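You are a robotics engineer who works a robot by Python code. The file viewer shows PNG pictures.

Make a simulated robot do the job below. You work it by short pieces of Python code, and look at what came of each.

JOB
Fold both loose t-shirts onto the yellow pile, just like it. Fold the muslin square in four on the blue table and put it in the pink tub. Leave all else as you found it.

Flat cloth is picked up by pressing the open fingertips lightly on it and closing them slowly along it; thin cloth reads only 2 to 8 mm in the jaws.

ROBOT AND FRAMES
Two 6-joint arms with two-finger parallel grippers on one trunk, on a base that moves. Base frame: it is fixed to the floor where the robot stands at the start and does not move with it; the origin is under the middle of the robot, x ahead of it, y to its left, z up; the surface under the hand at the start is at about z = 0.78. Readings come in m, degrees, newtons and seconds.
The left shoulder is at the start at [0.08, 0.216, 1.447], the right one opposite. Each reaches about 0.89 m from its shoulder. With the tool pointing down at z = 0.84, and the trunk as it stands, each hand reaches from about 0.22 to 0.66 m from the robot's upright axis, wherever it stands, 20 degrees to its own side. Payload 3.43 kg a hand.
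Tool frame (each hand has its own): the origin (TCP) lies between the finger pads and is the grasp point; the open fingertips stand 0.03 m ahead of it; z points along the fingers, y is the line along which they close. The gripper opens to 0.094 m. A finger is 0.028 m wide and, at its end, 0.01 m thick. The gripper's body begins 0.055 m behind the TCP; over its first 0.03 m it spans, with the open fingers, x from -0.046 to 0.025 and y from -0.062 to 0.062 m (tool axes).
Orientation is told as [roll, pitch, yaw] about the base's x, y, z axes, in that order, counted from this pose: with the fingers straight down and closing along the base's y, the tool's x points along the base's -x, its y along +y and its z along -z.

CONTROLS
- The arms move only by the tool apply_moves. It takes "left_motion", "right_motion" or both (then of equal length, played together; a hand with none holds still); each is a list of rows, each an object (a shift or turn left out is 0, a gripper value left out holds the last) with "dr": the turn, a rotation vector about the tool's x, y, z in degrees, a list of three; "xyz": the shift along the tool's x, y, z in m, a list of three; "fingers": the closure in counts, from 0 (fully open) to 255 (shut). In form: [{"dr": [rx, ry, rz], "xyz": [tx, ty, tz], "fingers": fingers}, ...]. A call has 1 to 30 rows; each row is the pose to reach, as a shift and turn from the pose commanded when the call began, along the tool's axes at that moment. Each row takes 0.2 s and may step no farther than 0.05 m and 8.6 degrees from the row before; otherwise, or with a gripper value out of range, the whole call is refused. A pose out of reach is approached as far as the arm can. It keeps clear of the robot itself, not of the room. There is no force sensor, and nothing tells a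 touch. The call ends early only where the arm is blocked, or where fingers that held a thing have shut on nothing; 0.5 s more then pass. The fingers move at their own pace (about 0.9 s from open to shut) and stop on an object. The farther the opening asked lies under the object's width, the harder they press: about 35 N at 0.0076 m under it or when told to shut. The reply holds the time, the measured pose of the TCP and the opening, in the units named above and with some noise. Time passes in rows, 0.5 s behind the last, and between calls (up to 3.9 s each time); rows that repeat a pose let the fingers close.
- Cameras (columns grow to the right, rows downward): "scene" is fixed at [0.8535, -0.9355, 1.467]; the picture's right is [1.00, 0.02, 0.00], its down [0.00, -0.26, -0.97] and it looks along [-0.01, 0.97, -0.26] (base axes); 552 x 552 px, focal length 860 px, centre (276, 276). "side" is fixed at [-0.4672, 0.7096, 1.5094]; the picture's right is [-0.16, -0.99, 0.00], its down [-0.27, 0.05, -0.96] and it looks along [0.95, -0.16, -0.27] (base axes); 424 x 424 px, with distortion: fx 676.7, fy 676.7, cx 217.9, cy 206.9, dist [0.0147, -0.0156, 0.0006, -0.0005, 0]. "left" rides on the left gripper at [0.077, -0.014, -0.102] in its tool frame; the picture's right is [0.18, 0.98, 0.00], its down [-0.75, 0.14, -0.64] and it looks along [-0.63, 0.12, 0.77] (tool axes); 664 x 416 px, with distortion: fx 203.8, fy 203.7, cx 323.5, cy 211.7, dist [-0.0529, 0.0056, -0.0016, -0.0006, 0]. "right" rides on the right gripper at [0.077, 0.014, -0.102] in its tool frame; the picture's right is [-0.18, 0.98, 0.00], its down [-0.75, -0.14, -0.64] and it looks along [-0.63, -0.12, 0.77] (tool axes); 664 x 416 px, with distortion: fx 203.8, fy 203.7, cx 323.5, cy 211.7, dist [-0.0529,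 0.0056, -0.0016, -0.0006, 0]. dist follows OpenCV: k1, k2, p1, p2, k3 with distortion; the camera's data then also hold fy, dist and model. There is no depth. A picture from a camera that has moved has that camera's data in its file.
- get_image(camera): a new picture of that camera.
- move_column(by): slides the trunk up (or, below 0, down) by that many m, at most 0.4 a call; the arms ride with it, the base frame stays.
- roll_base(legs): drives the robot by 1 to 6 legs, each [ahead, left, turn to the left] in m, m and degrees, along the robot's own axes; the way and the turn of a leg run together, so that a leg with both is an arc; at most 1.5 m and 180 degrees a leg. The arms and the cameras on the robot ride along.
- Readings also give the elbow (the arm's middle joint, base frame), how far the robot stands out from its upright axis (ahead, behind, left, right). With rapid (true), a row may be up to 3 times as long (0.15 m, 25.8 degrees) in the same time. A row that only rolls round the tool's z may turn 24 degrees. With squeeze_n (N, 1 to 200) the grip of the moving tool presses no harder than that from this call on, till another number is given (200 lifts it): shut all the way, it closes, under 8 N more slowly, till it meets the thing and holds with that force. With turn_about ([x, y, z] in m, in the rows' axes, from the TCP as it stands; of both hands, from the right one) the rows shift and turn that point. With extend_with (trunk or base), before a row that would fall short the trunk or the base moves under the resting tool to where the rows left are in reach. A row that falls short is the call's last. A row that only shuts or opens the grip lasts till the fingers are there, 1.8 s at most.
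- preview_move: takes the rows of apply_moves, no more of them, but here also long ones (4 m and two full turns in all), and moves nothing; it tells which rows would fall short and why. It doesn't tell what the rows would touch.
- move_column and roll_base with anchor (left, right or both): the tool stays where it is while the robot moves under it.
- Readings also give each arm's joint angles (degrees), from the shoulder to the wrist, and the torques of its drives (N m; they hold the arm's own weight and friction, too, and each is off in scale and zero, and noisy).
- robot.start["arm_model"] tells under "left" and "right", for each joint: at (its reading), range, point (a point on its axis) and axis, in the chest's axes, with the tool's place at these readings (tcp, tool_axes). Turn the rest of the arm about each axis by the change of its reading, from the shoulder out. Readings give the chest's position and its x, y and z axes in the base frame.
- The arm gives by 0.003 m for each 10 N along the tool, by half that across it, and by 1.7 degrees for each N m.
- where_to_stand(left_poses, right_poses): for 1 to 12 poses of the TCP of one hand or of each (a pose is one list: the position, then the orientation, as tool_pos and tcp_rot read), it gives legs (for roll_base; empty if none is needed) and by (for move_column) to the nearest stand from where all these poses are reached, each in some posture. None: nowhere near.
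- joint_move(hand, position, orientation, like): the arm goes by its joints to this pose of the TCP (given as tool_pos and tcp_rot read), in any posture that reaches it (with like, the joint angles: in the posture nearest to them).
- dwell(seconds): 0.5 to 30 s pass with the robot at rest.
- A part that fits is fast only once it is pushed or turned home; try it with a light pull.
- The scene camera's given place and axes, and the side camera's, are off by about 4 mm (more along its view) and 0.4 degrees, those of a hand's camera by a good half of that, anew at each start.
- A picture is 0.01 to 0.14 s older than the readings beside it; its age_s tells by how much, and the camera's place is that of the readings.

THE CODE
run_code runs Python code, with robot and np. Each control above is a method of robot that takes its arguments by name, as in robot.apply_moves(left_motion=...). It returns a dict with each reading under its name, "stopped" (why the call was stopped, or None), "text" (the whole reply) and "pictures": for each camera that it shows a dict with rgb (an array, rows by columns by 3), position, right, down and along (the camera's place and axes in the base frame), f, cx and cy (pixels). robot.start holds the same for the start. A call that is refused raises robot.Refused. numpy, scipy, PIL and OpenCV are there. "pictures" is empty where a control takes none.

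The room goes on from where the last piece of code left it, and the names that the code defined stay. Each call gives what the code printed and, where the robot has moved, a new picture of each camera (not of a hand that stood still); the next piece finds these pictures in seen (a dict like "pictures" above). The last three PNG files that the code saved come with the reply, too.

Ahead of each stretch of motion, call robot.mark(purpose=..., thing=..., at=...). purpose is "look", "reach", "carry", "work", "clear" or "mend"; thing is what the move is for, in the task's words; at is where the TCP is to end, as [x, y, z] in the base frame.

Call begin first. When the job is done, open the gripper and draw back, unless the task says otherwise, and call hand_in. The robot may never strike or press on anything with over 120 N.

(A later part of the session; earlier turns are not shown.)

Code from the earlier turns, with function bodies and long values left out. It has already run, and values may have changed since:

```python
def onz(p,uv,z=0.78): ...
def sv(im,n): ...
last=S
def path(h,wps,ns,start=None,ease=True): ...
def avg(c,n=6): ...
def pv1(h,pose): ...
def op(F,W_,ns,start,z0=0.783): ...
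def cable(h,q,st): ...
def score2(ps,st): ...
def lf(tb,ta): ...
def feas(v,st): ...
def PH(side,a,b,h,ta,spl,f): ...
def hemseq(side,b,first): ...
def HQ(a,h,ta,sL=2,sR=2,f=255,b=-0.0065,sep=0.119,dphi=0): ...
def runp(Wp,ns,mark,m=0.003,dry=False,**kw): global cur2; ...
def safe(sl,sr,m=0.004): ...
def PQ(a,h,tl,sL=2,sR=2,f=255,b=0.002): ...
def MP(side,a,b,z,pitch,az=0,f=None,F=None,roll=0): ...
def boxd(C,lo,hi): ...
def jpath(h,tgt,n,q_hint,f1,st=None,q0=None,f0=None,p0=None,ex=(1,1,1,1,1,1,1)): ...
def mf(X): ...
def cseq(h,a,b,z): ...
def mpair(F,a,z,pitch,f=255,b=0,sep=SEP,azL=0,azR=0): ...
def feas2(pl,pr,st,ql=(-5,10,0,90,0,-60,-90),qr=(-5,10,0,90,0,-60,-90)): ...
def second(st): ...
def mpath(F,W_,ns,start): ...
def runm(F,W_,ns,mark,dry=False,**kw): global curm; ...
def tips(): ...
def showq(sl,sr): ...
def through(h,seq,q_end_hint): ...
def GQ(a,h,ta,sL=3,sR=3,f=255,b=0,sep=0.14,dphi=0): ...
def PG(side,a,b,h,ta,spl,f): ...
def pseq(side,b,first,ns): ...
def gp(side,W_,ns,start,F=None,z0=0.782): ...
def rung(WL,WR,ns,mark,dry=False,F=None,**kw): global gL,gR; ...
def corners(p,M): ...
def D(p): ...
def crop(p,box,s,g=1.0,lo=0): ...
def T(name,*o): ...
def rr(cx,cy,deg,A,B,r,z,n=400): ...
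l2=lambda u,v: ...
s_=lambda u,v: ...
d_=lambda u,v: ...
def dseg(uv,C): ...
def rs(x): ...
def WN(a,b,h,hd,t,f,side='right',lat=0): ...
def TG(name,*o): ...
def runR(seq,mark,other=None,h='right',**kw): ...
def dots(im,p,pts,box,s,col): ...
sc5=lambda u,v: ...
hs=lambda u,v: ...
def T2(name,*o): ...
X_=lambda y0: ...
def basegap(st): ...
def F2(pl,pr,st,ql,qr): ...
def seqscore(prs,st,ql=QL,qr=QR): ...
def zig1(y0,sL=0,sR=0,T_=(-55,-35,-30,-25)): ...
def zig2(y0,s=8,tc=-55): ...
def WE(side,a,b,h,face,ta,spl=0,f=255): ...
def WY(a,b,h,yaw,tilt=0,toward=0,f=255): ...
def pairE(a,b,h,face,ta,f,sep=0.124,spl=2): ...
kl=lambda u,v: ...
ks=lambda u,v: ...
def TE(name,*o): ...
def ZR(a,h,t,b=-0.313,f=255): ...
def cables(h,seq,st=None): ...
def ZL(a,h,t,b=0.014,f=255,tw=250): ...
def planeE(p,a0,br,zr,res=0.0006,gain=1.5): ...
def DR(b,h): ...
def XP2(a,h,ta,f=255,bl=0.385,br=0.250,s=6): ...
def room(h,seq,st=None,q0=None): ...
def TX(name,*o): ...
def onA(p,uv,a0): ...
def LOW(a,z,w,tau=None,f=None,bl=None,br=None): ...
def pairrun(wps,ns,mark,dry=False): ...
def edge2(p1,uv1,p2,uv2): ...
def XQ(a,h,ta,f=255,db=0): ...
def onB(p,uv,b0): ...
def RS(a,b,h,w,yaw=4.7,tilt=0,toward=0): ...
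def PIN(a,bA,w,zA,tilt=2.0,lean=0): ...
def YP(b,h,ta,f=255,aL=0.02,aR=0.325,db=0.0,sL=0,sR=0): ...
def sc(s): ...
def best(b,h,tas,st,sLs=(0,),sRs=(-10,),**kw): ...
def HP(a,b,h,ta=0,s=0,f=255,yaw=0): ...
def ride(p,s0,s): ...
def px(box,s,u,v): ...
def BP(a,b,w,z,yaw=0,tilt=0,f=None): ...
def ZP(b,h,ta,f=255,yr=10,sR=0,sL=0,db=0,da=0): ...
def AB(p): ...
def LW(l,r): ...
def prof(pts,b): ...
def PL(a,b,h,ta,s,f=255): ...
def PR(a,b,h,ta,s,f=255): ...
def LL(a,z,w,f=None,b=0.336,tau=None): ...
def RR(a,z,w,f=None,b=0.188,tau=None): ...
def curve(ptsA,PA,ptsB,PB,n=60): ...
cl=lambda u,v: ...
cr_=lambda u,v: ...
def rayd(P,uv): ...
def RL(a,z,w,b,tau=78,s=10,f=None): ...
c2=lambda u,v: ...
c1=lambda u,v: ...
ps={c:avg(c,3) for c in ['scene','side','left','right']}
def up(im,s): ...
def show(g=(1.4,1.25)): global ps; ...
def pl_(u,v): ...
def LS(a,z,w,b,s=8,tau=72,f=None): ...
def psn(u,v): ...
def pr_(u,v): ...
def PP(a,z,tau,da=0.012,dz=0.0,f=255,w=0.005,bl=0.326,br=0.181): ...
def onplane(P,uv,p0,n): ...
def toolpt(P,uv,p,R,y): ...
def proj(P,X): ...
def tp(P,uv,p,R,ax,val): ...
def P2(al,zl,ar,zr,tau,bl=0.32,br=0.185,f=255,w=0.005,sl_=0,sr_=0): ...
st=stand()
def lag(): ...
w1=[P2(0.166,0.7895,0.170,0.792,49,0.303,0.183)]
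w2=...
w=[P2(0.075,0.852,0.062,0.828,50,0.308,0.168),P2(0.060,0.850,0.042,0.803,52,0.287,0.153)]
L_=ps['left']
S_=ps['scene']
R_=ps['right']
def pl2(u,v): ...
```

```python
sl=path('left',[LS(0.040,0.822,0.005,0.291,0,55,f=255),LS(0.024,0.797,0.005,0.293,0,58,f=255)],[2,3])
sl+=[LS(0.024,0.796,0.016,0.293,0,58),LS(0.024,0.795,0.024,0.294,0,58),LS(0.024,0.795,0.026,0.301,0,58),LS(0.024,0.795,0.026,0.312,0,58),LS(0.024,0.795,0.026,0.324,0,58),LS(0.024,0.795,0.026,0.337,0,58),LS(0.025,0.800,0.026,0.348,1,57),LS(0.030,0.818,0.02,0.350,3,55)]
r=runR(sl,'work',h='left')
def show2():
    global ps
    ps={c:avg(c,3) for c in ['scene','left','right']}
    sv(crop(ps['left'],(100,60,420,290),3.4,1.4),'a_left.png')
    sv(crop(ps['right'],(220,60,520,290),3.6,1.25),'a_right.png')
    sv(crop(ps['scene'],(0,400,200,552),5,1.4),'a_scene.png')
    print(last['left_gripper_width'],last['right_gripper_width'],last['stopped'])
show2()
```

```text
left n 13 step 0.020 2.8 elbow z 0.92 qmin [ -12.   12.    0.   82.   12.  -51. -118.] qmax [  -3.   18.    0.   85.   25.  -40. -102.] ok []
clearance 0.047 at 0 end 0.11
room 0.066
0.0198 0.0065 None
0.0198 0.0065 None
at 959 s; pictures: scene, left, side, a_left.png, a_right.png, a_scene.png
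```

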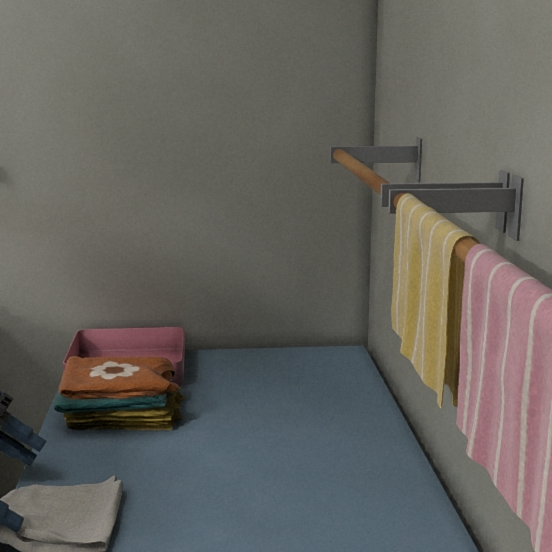

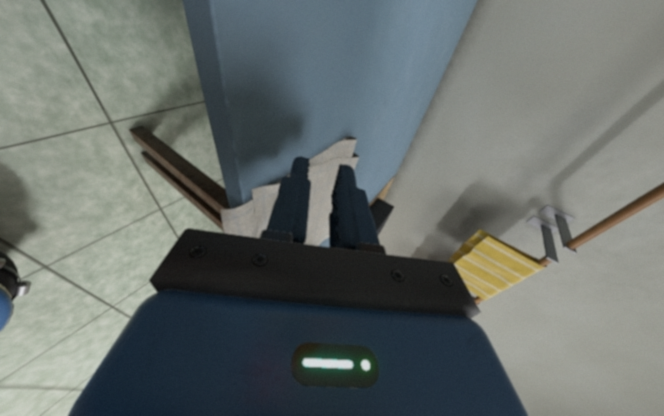

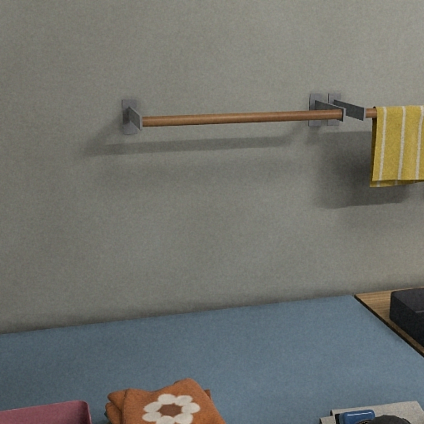

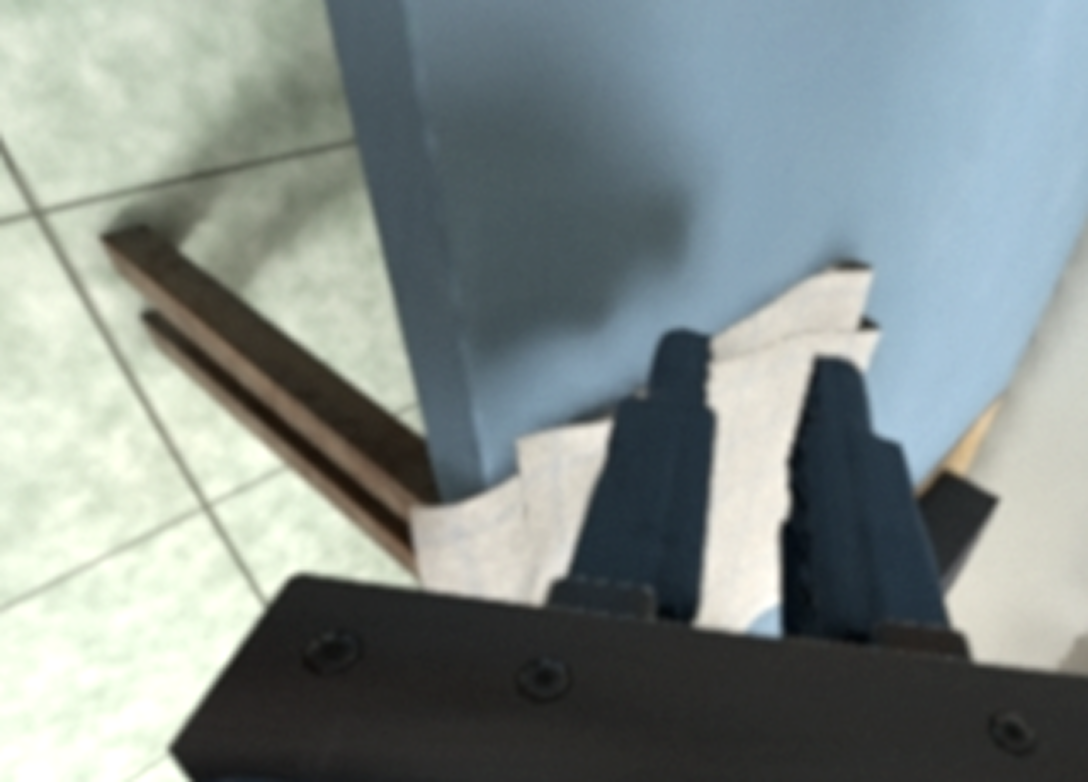

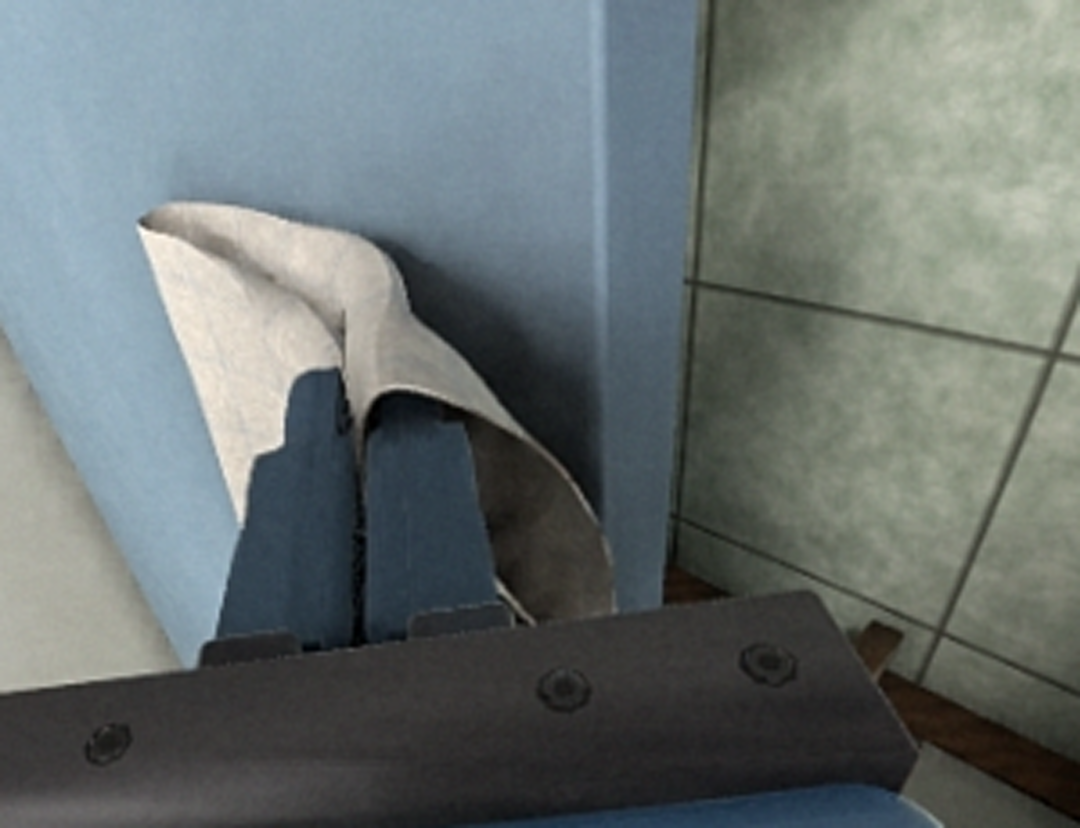

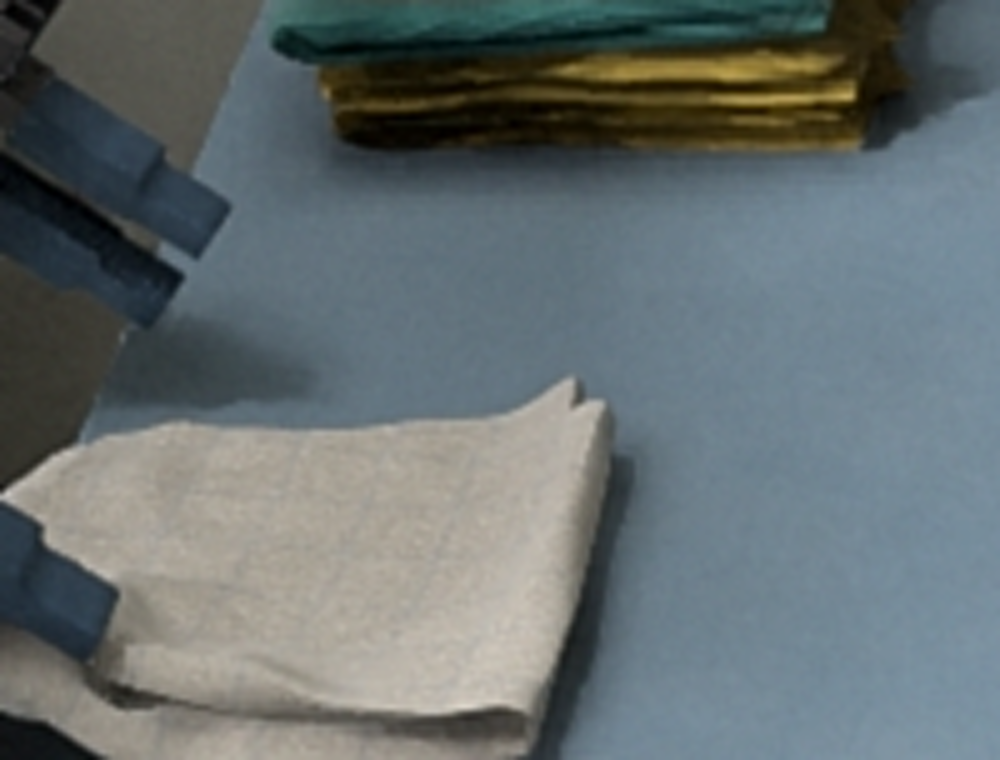

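```python
L_=ps['left']
def pl3(u,v): return px((100,60),3.4,u,v)
for nm,uv in dict(L4c=(518,438),L3c=(412,506),L3s=(490,492),innerfar=(868,268),outerfar=(878,332)).items():
    print(nm,[np.round(AB(onz(L_,pl3(*uv),z)[0]),3) for z in (0.775,0.783,0.79)])
pr3=RL(0.042,0.803,0.005,0.153,tau=52,s=0,f=255)
for b,s in [(0.25,5),(0.24,10),(0.23,15),(0.22,20)]:
    print(b,s,feas2(LS(0.075,0.79,0.005,b,s,46,f=255),pr3,st))
```

```text
L4c [array([0.009, 0.324, 0.775]), array([0.003, 0.332, 0.783]), array([-0.002,  0.339,  0.79 ])]
L3c [array([-0.021,  0.322,  0.775]), array([-0.025,  0.33 ,  0.783]), array([-0.028,  0.337,  0.79 ])]
L3s [array([-0.001,  0.312,  0.775]), array([-0.006,  0.321,  0.783]), array([-0.011,  0.329,  0.79 ])]
innerfar [array([0.194, 0.314, 0.775]), array([0.175, 0.323, 0.783]), array([0.158, 0.33 , 0.79 ])]
outerfar [array([0.228, 0.269, 0.775]), array([0.207, 0.281, 0.783]), array([0.188, 0.292, 0.79 ])]
0.25 5 ok  18/ 91/ 32
0.24 10 ok  14/ 91/ 31
0.23 15 ok  10/ 91/ 30
0.22 20 ok   7/ 91/ 29
at 959 s; pictures: none, as the robot has not moved
```

```python
sl=path('left',[LS(-0.005,0.806,0.03,0.348,2,60),LS(-0.028,0.782,0.04,0.336,1,66),LS(-0.030,0.758,0.05,0.318,0,68)],[2,2,3])
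r=runR(sl,'mend',h='left')
show()
```

```text
left n 7 step 0.019 3.0 elbow z 0.91 qmin [  -5.    3.    0.   86.   27.  -49. -130.] qmax [  -2.   14.    0.   90.   38.  -27. -120.] ok []
clearance 0.076 at 6 end 0.076
room 0.086
0.0505 0.0065 None
0.0505 0.0065 None
at 961 s; pictures: scene, left, side, a_left.png, a_right.png, a_scene.png
```

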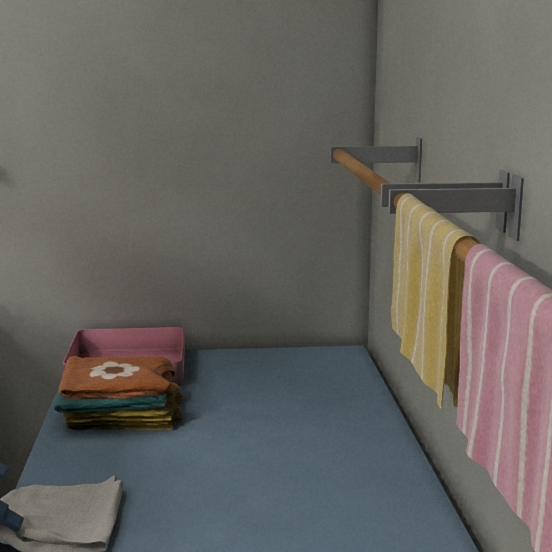

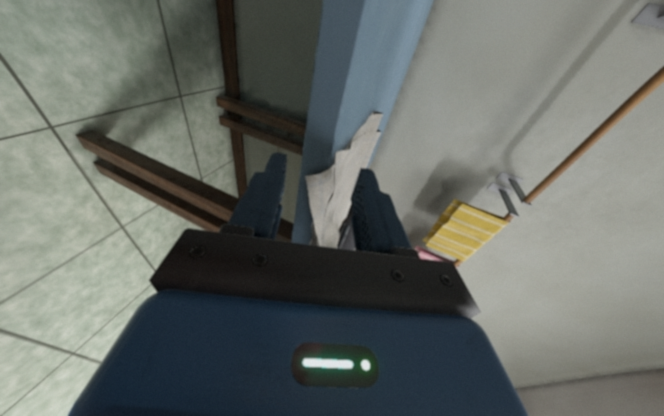

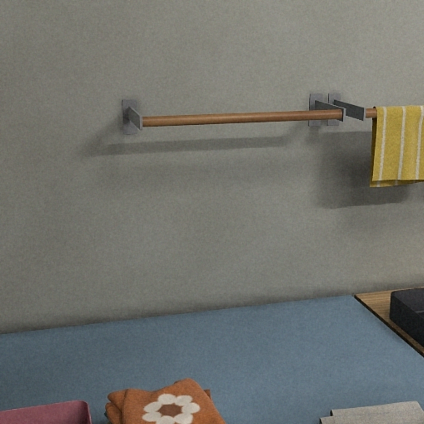

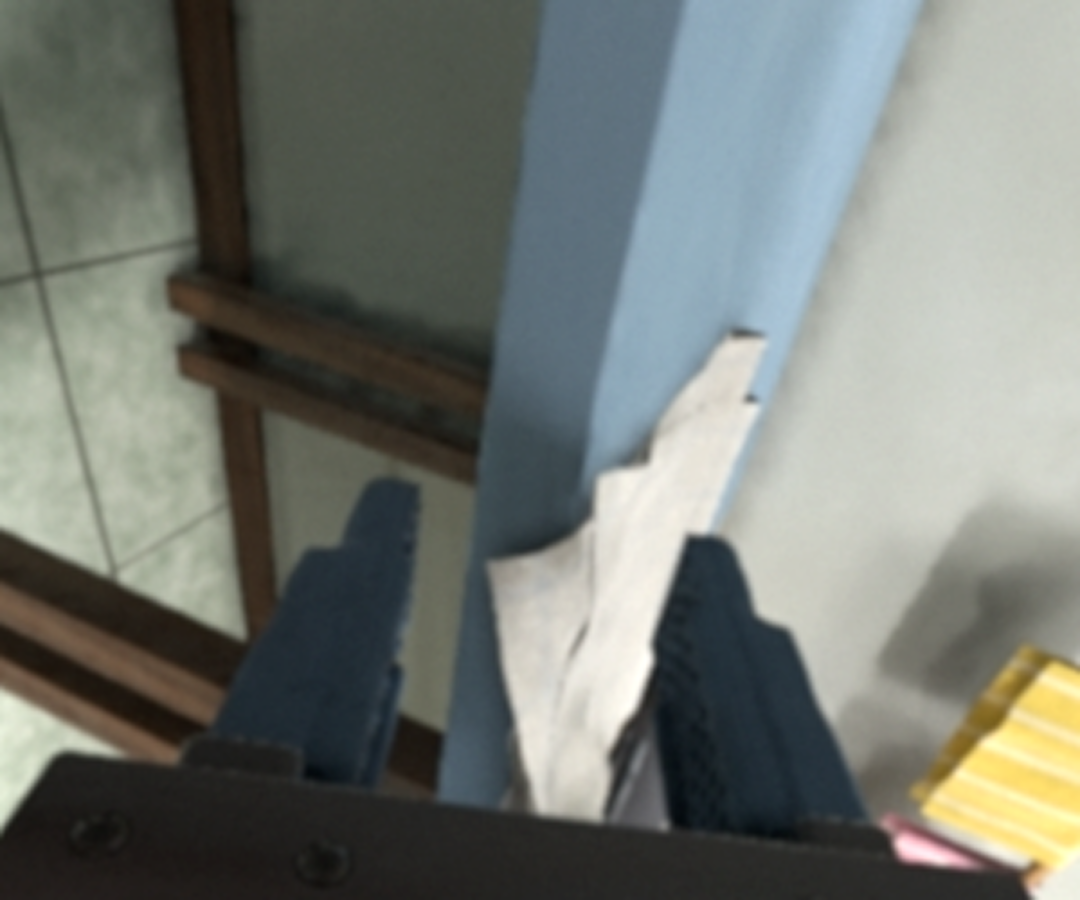

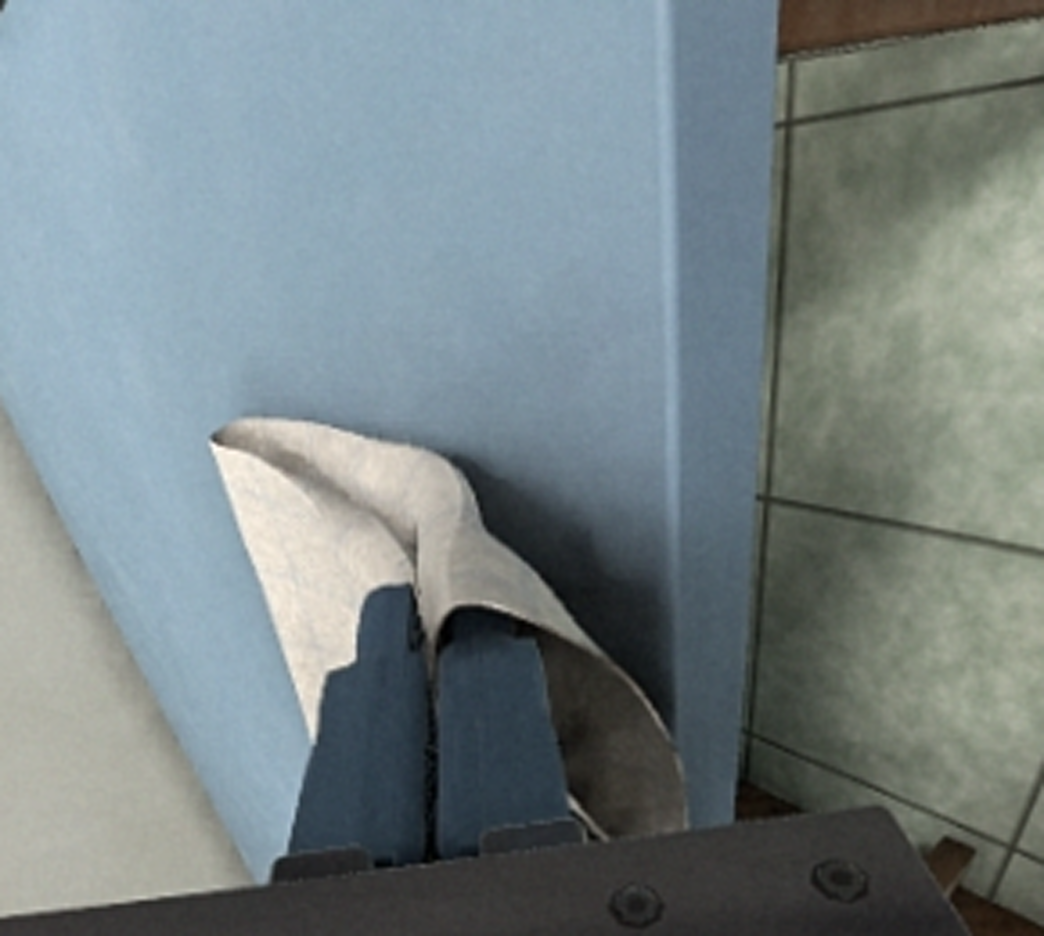

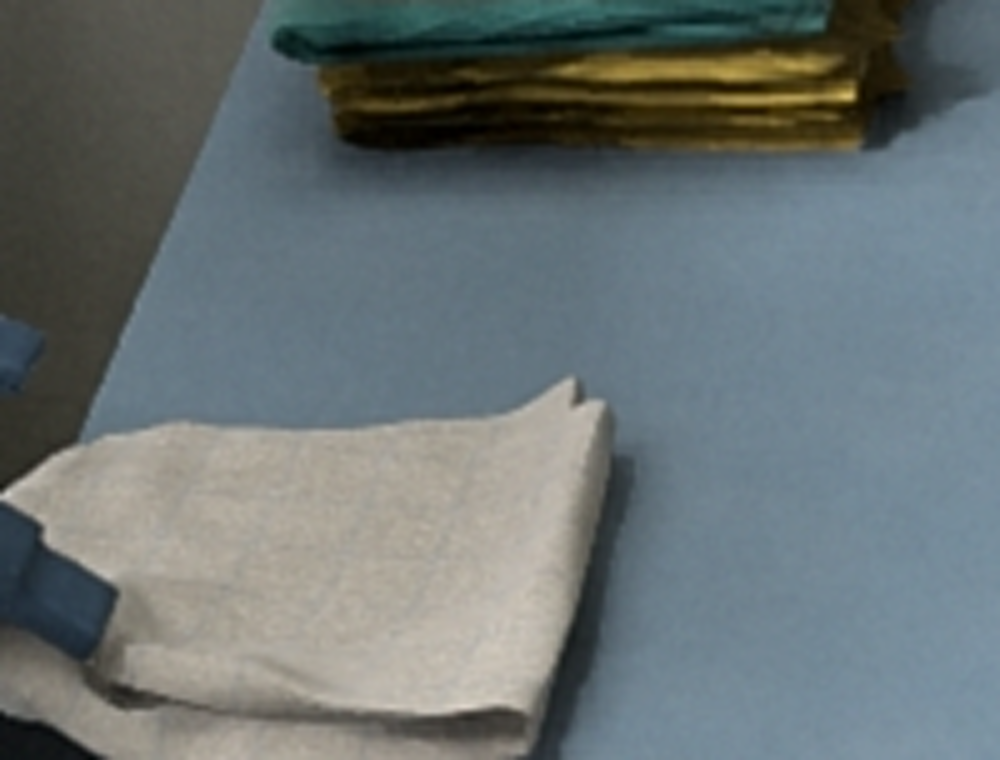

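```python
L2_=ps['left']
TX('L3c',(L_,pl3(412,506)),(L2_,pl_(488,563)))
TX('L4c',(L_,pl3(518,438)),(L2_,pl_(598,476)))
TX('innerfar',(L_,pl3(868,268)),(L2_,pl_(765,337)))
TX('outerfar',(L_,pl3(878,332)),(L2_,pl_(758,403)))
print([np.round(onA(L2_,pl_(512,735),a0),3) for a0 in (-0.005,-0.012,-0.02)])
sv(crop(avg('left',10),(285,135,365,255),8.5,1.5),'a_left.png')
```

```text
L3c [[-0.016   0.3099]] 0.764 [0.0001, 0.0001]
L4c [[0.0066 0.3275]] 0.7784 [0.0, 0.0]
innerfar [[0.1566 0.3311]] 0.791 [0.0004, 0.0004]
outerfar [[0.1698 0.3027]] 0.7967 [0.0004, 0.0004]
[array([-0.005,  0.249,  0.775]), array([-0.012,  0.257,  0.777]), array([-0.02 ,  0.266,  0.779])]
at 961 s; pictures: a_left.png
```

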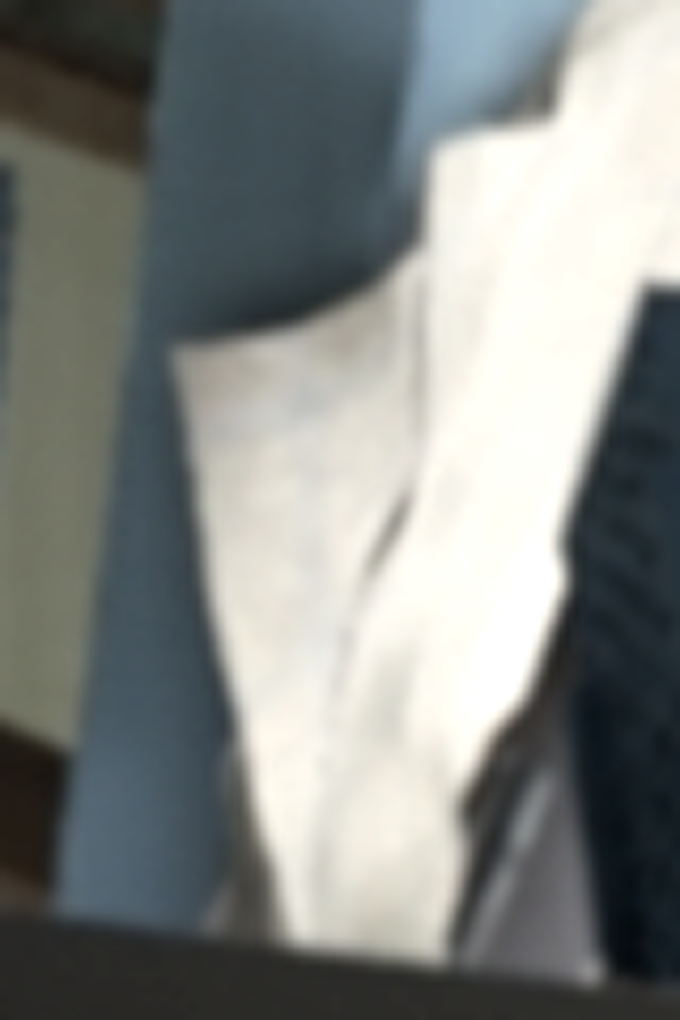

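```python
sl=[LS(-0.018,0.753,0.05,0.311,0,68),LS(-0.006,0.754,0.05,0.309,0,68),LS(-0.005,0.766,0.05,0.309,0,68),LS(-0.005,0.780,0.045,0.309,0,67),LS(-0.004,0.795,0.04,0.308,0,66),
    LS(0.004,0.797,0.04,0.300,0,66),LS(0.011,0.797,0.04,0.288,0,66),LS(0.014,0.795,0.04,0.277,0,66),LS(0.014,0.790,0.04,0.274,0,66),LS(0.014,0.7875,0.04,0.274,0,66)]
r=runR(sl,'mend',h='left')
lag();show()
```

```text
left n 10 step 0.015 1.0 elbow z 0.91 qmin [ -13.    5.    0.   81.   19.  -33. -129.] qmax [  -7.    9.    0.   89.   37.  -25. -109.] ok []
clearance 0.031 at 8 end 0.031
room 0.070
0.0401 0.0065 None
left [-0.0008 -0.0005  0.0025] [0.71, 10.19, -0.09, 5.01, 0.17, 0.17, -0.04]
right [-0.0004 -0.0005  0.0008] [-1.32, 8.64, 0.34, 4.99, -0.83, 0.89, -0.03]
0.0401 0.0065 None
at 963 s; pictures: scene, left, side, a_left.png, a_right.png, a_scene.png
```

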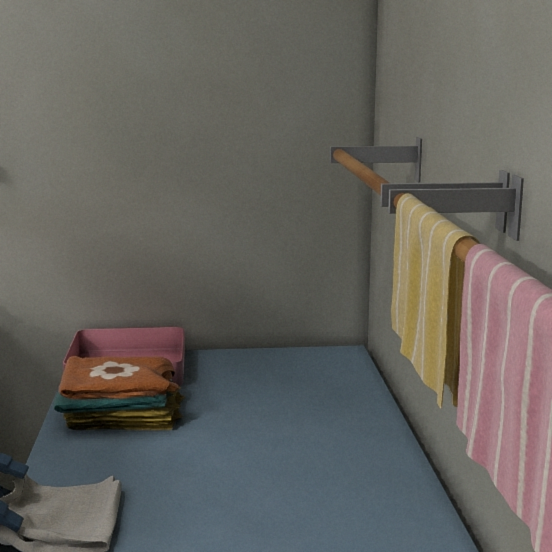

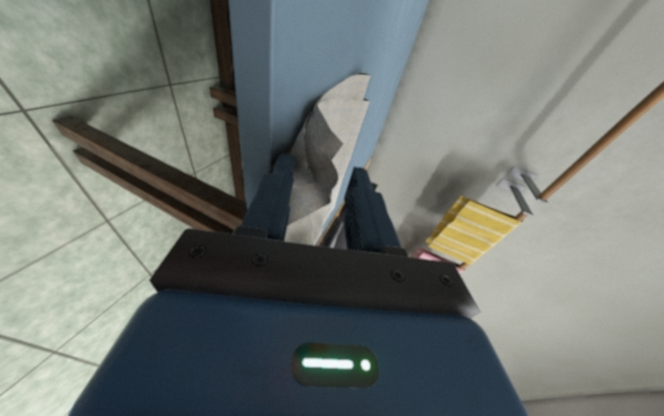

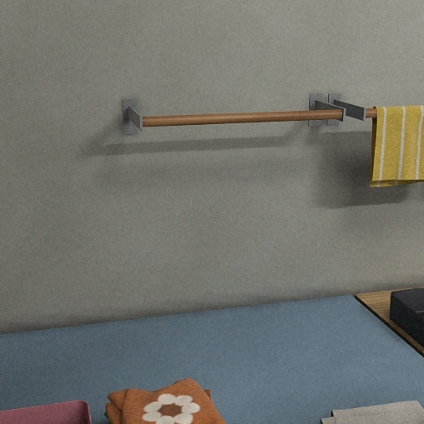

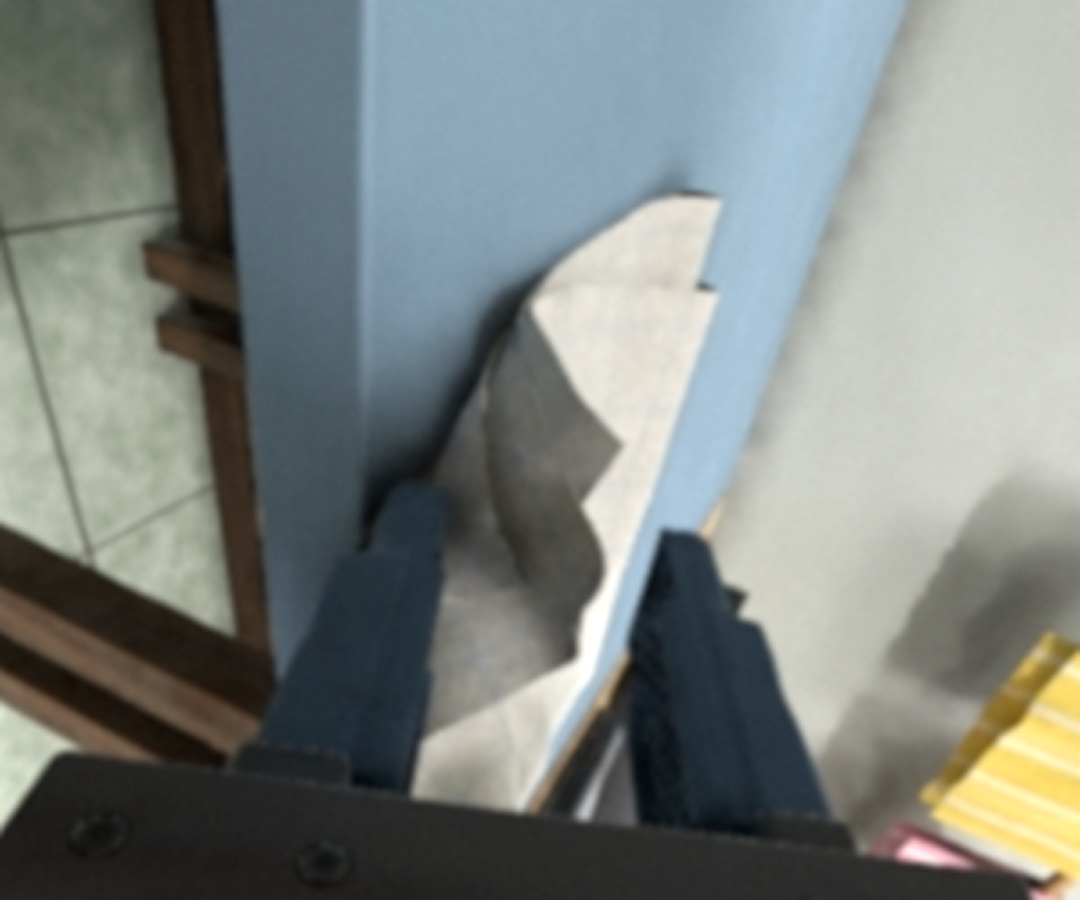

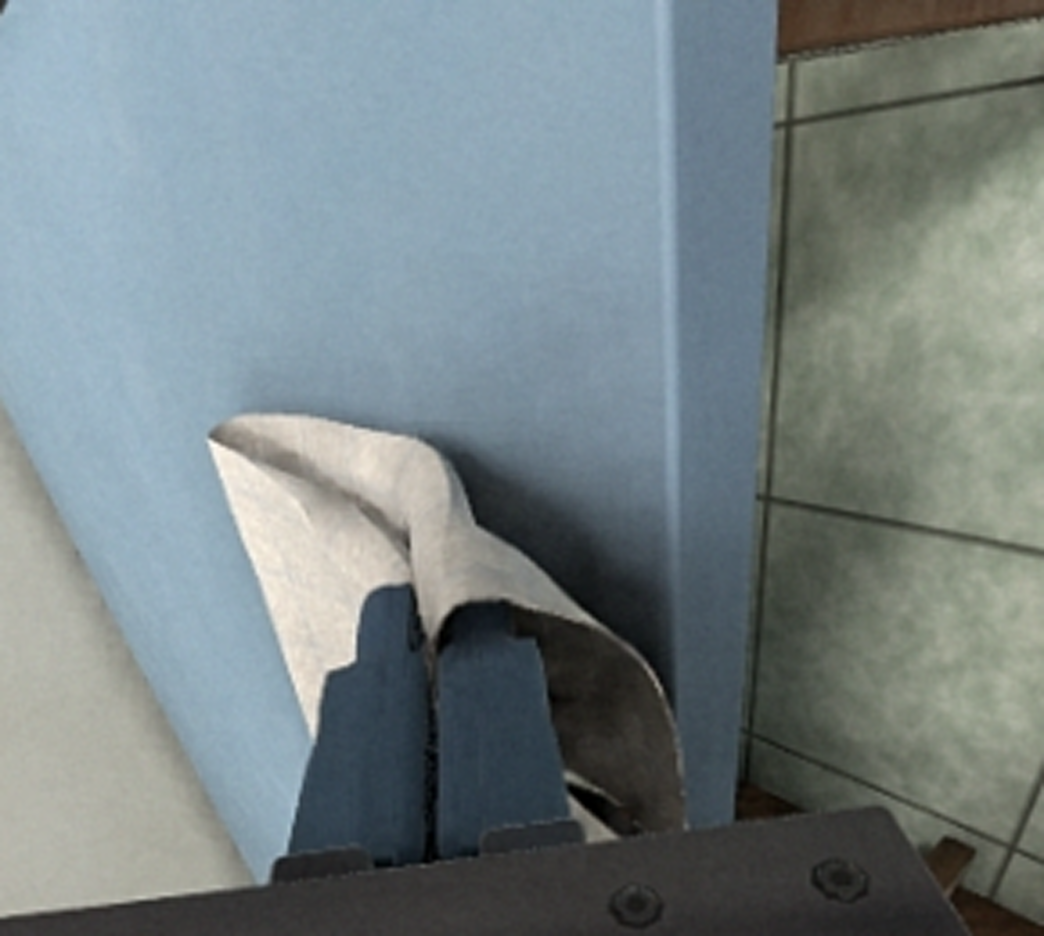

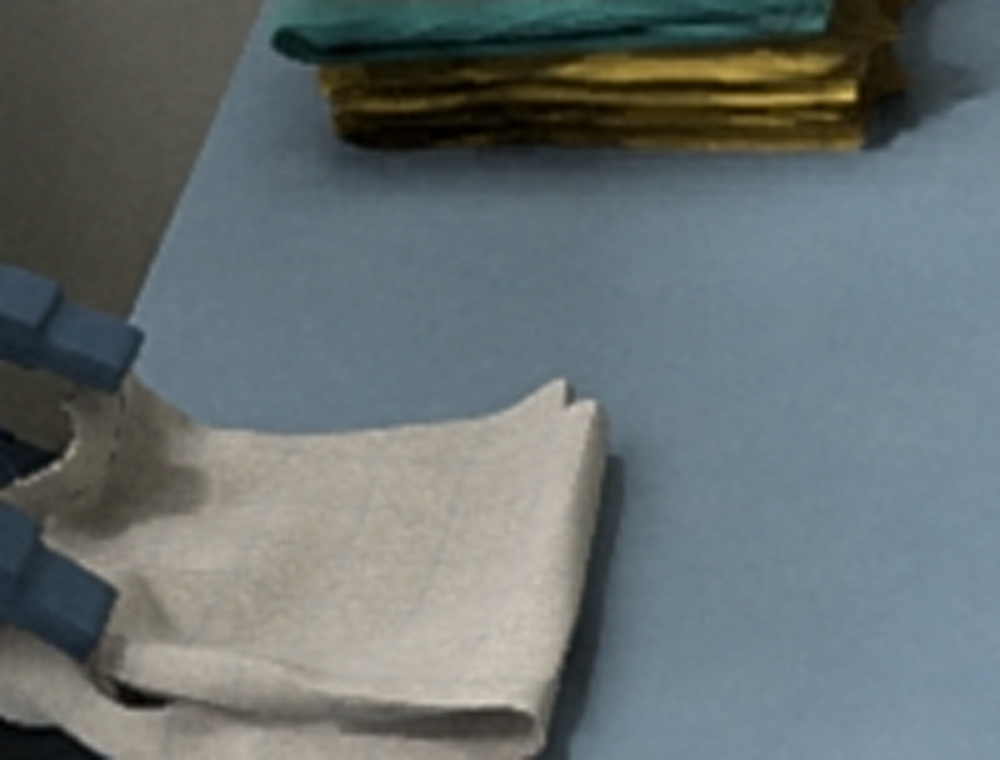

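```python
L_=avg('left',10)
for uv in [(432,475),(460,420),(490,365),(525,300),(560,255),(620,215)]:
    print(uv,[np.round(AB(onz(L_,pl_(*uv),z)[0]),3) for z in (0.778,0.782)])
sv(crop(L_,(265,85,355,235),6.8,1.7),'a_left.png')
```

```text
(432, 475) [array([0.021, 0.285, 0.778]), array([0.014, 0.29 , 0.782])]
(460, 420) [array([0.031, 0.294, 0.778]), array([0.023, 0.298, 0.782])]
(490, 365) [array([0.042, 0.303, 0.778]), array([0.034, 0.306, 0.782])]
(525, 300) [array([0.055, 0.314, 0.778]), array([0.046, 0.316, 0.782])]
(560, 255) [array([0.071, 0.321, 0.778]), array([0.061, 0.323, 0.782])]
(620, 215) [array([0.108, 0.326, 0.778]), array([0.095, 0.328, 0.782])]
at 963 s; pictures: a_left.png
```

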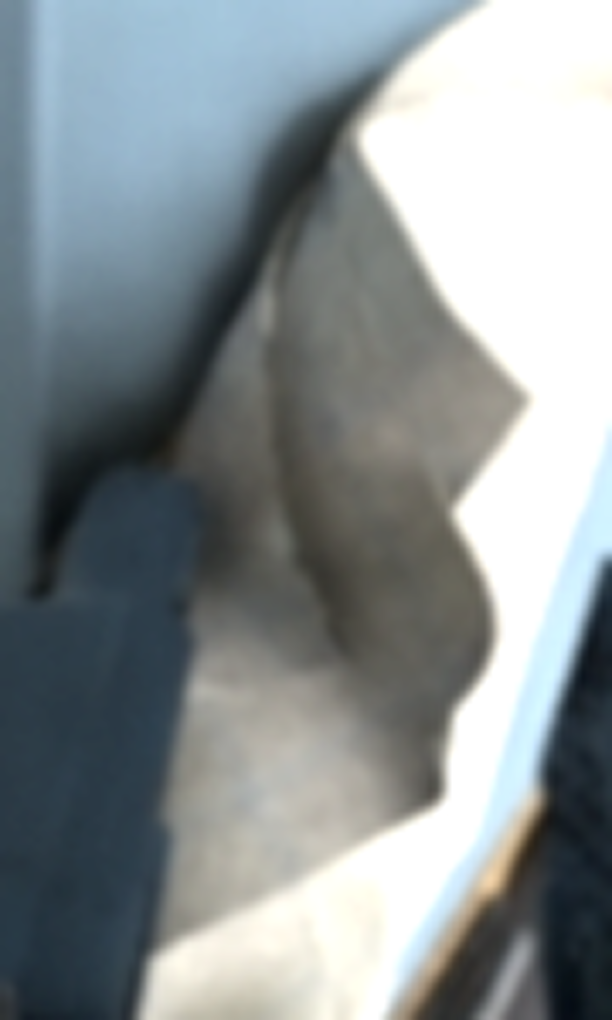

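```python
sl=[LS(0.014-0.003*min(i,2),0.7882,0.04,b,0,66) for i,b in enumerate([0.279,0.288,0.298,0.308,0.318,0.329])]+[LS(0.008,0.792,0.04,0.341,1,65),LS(0.012,0.806,0.034,0.351,2,62),LS(0.022,0.828,0.026,0.352,3,57)]
r=runR(sl,'mend',h='left')
show2()
```

```text
left n 9 step 0.023 5.1 elbow z 0.92 qmin [ -12.    9.    0.   84.   20.  -51. -126.] qmax [  -2.   16.    0.   86.   33.  -30. -111.] ok []
clearance 0.036 at 0 end 0.112
room 0.070
0.0264 0.0065 None
0.0264 0.0065 None
at 966 s; pictures: scene, left, side, a_left.png, a_right.png, a_scene.png
```

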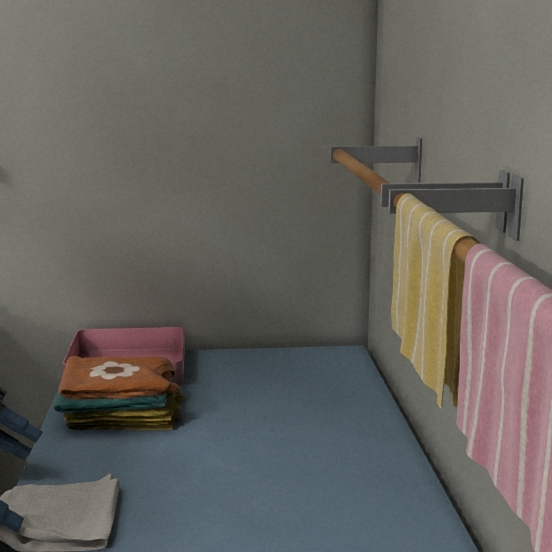

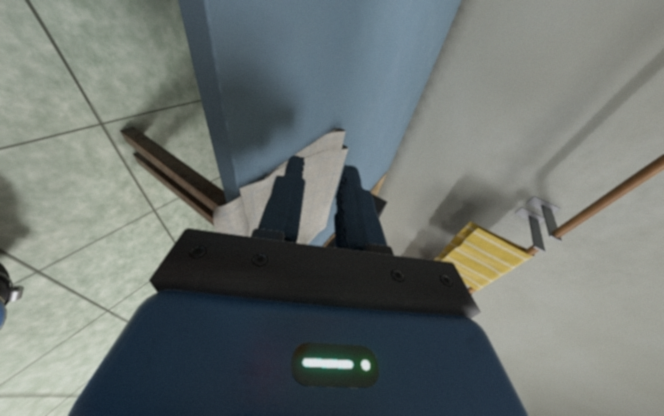

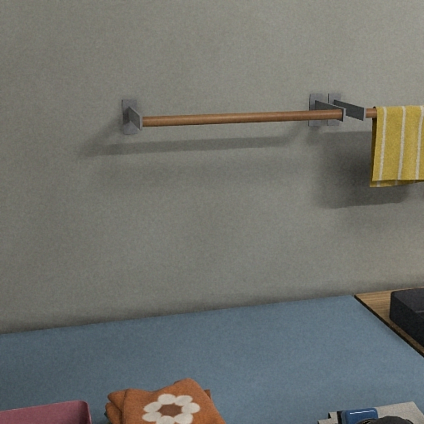

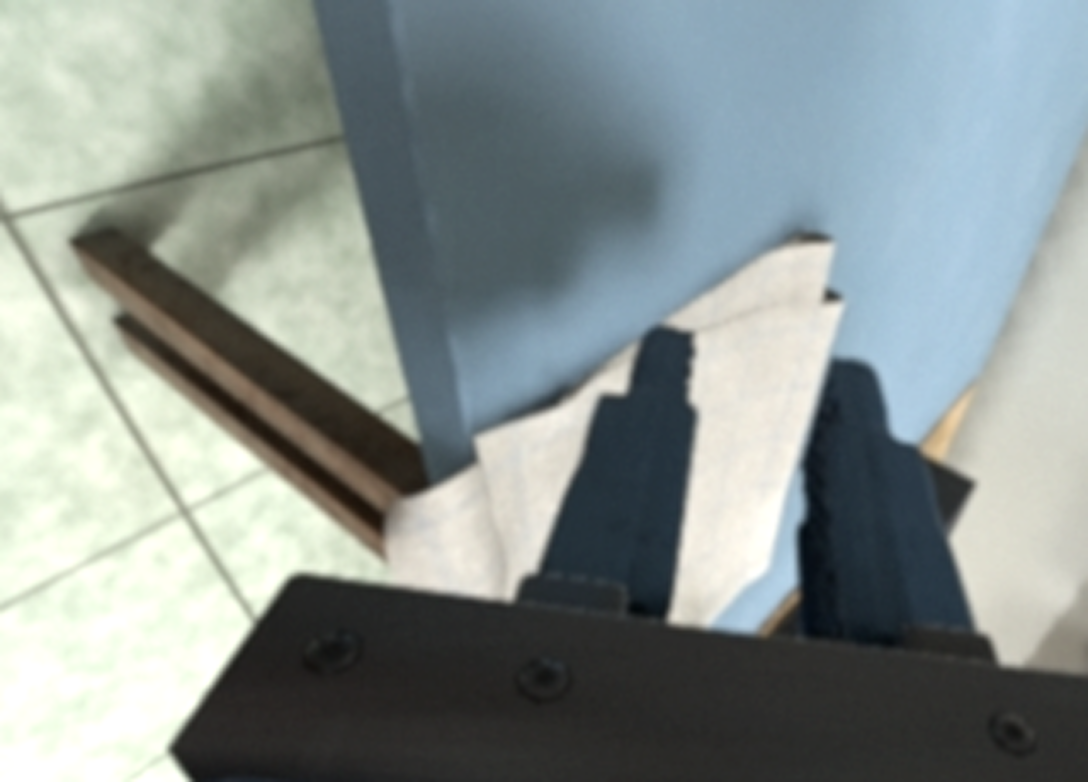

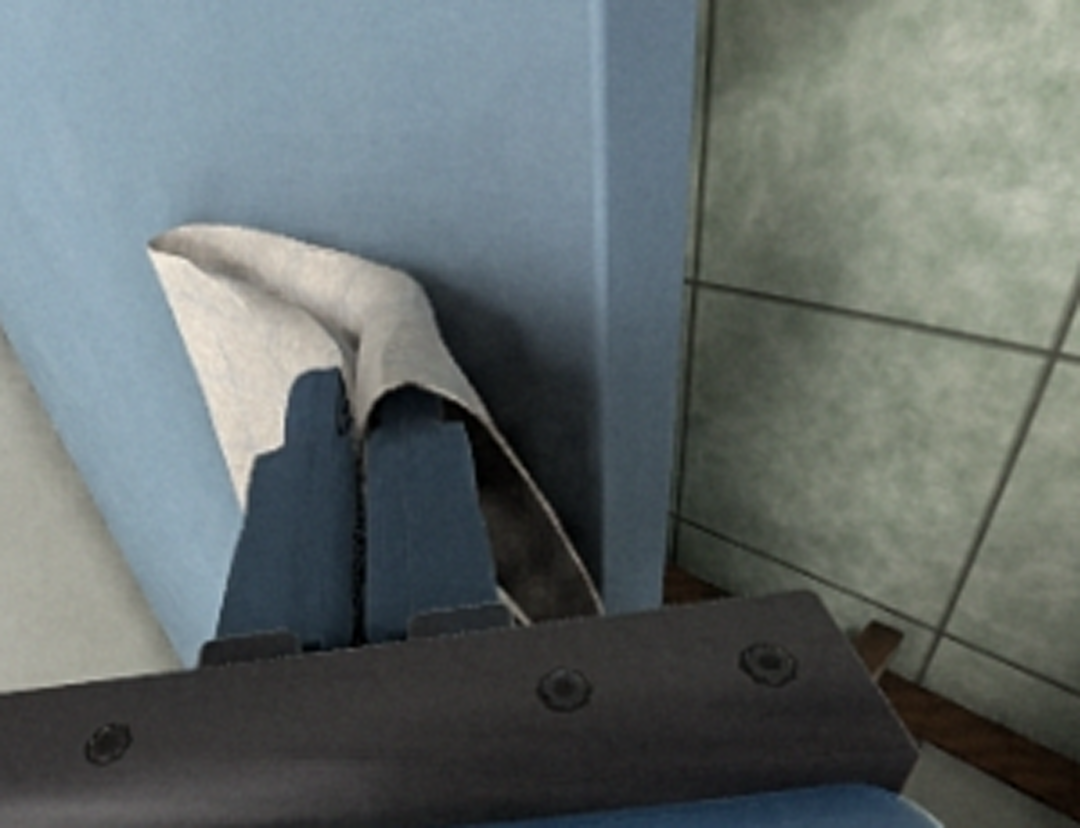

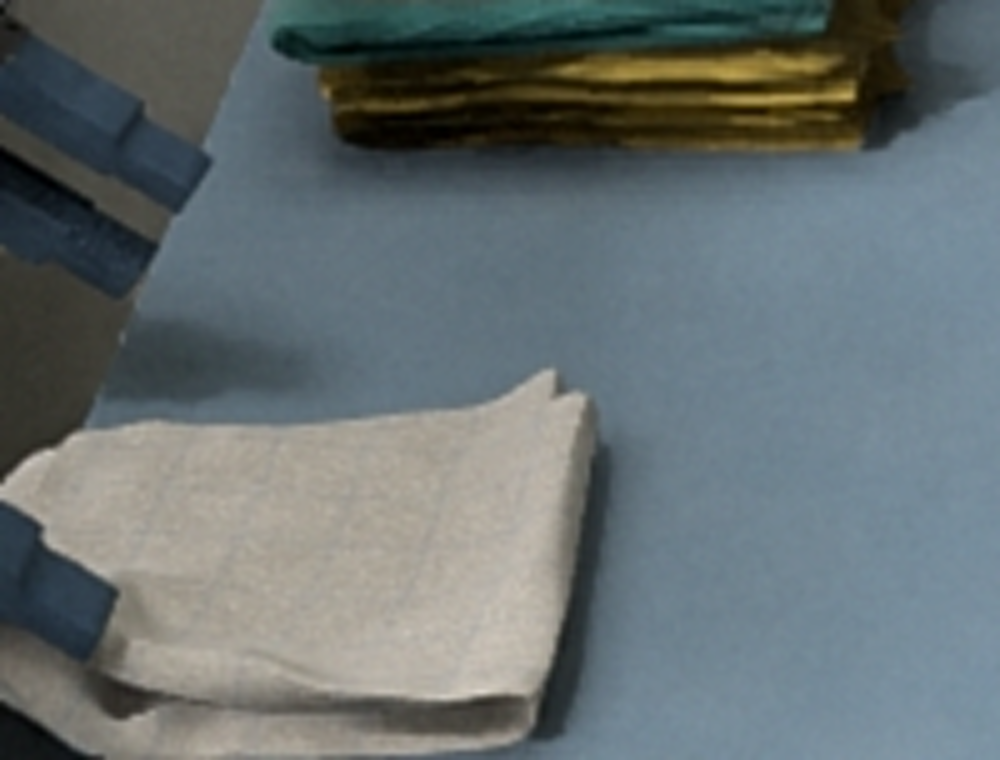

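```python
sl=path('left',[LS(0.055,0.826,0.008,0.30,4,50),LS(0.078,0.805,0.005,0.257,5,46),LS(0.078,0.790,0.005,0.255,5,46)],[3,3,3])
sr=[pr3]*len(sl)
pin=sl[-1]
tail=[RL(0.042,0.802,0.016,0.153,tau=52,s=0),RL(0.041,0.800,0.026,0.153,tau=53,s=0),RL(0.033,0.799,0.028,0.152,tau=55,s=0),RL(0.021,0.798,0.028,0.152,tau=57,s=0),RL(0.008,0.797,0.028,0.152,tau=59,s=0),RL(-0.006,0.796,0.028,0.152,tau=60,s=0),RL(-0.022,0.796,0.028,0.152,tau=60,s=0),RL(-0.036,0.802,0.028,0.150,tau=60,s=0)]
sr+=tail; sl+=[pin]*len(tail)
r=runR(sr,'clear',other=sl)
lag();show2()
```

```text
left n 17 step 0.021 2.4 elbow z 0.94 qmin [ -15.   18.    0.   68.   13.  -55. -115.] qmax [  -5.   27.    0.   85.   23.  -51. -105.] ok []
right n 17 step 0.016 2.0 elbow z 0.91 qmin [-35.   5.   0.  85. -51. -66. -39.] qmax [-26.  16.   0.  95. -38. -62. -28.] ok []
clearance 0.022 at 6 end 0.035
room 0.031
0.0049 0.0285 None
left [-0.0006 -0.0004  0.001 ] [0.49, 17.54, -0.09, 6.75, 0.25, 0.61, 0.0]
right [-0.0004 -0.0013  0.0003] [-1.85, 6.47, -0.11, 4.15, -1.07, 0.84, 0.04]
0.0049 0.0285 None
at 969 s; pictures: scene, right, left, side, a_left.png, a_right.png, a_scene.png
```

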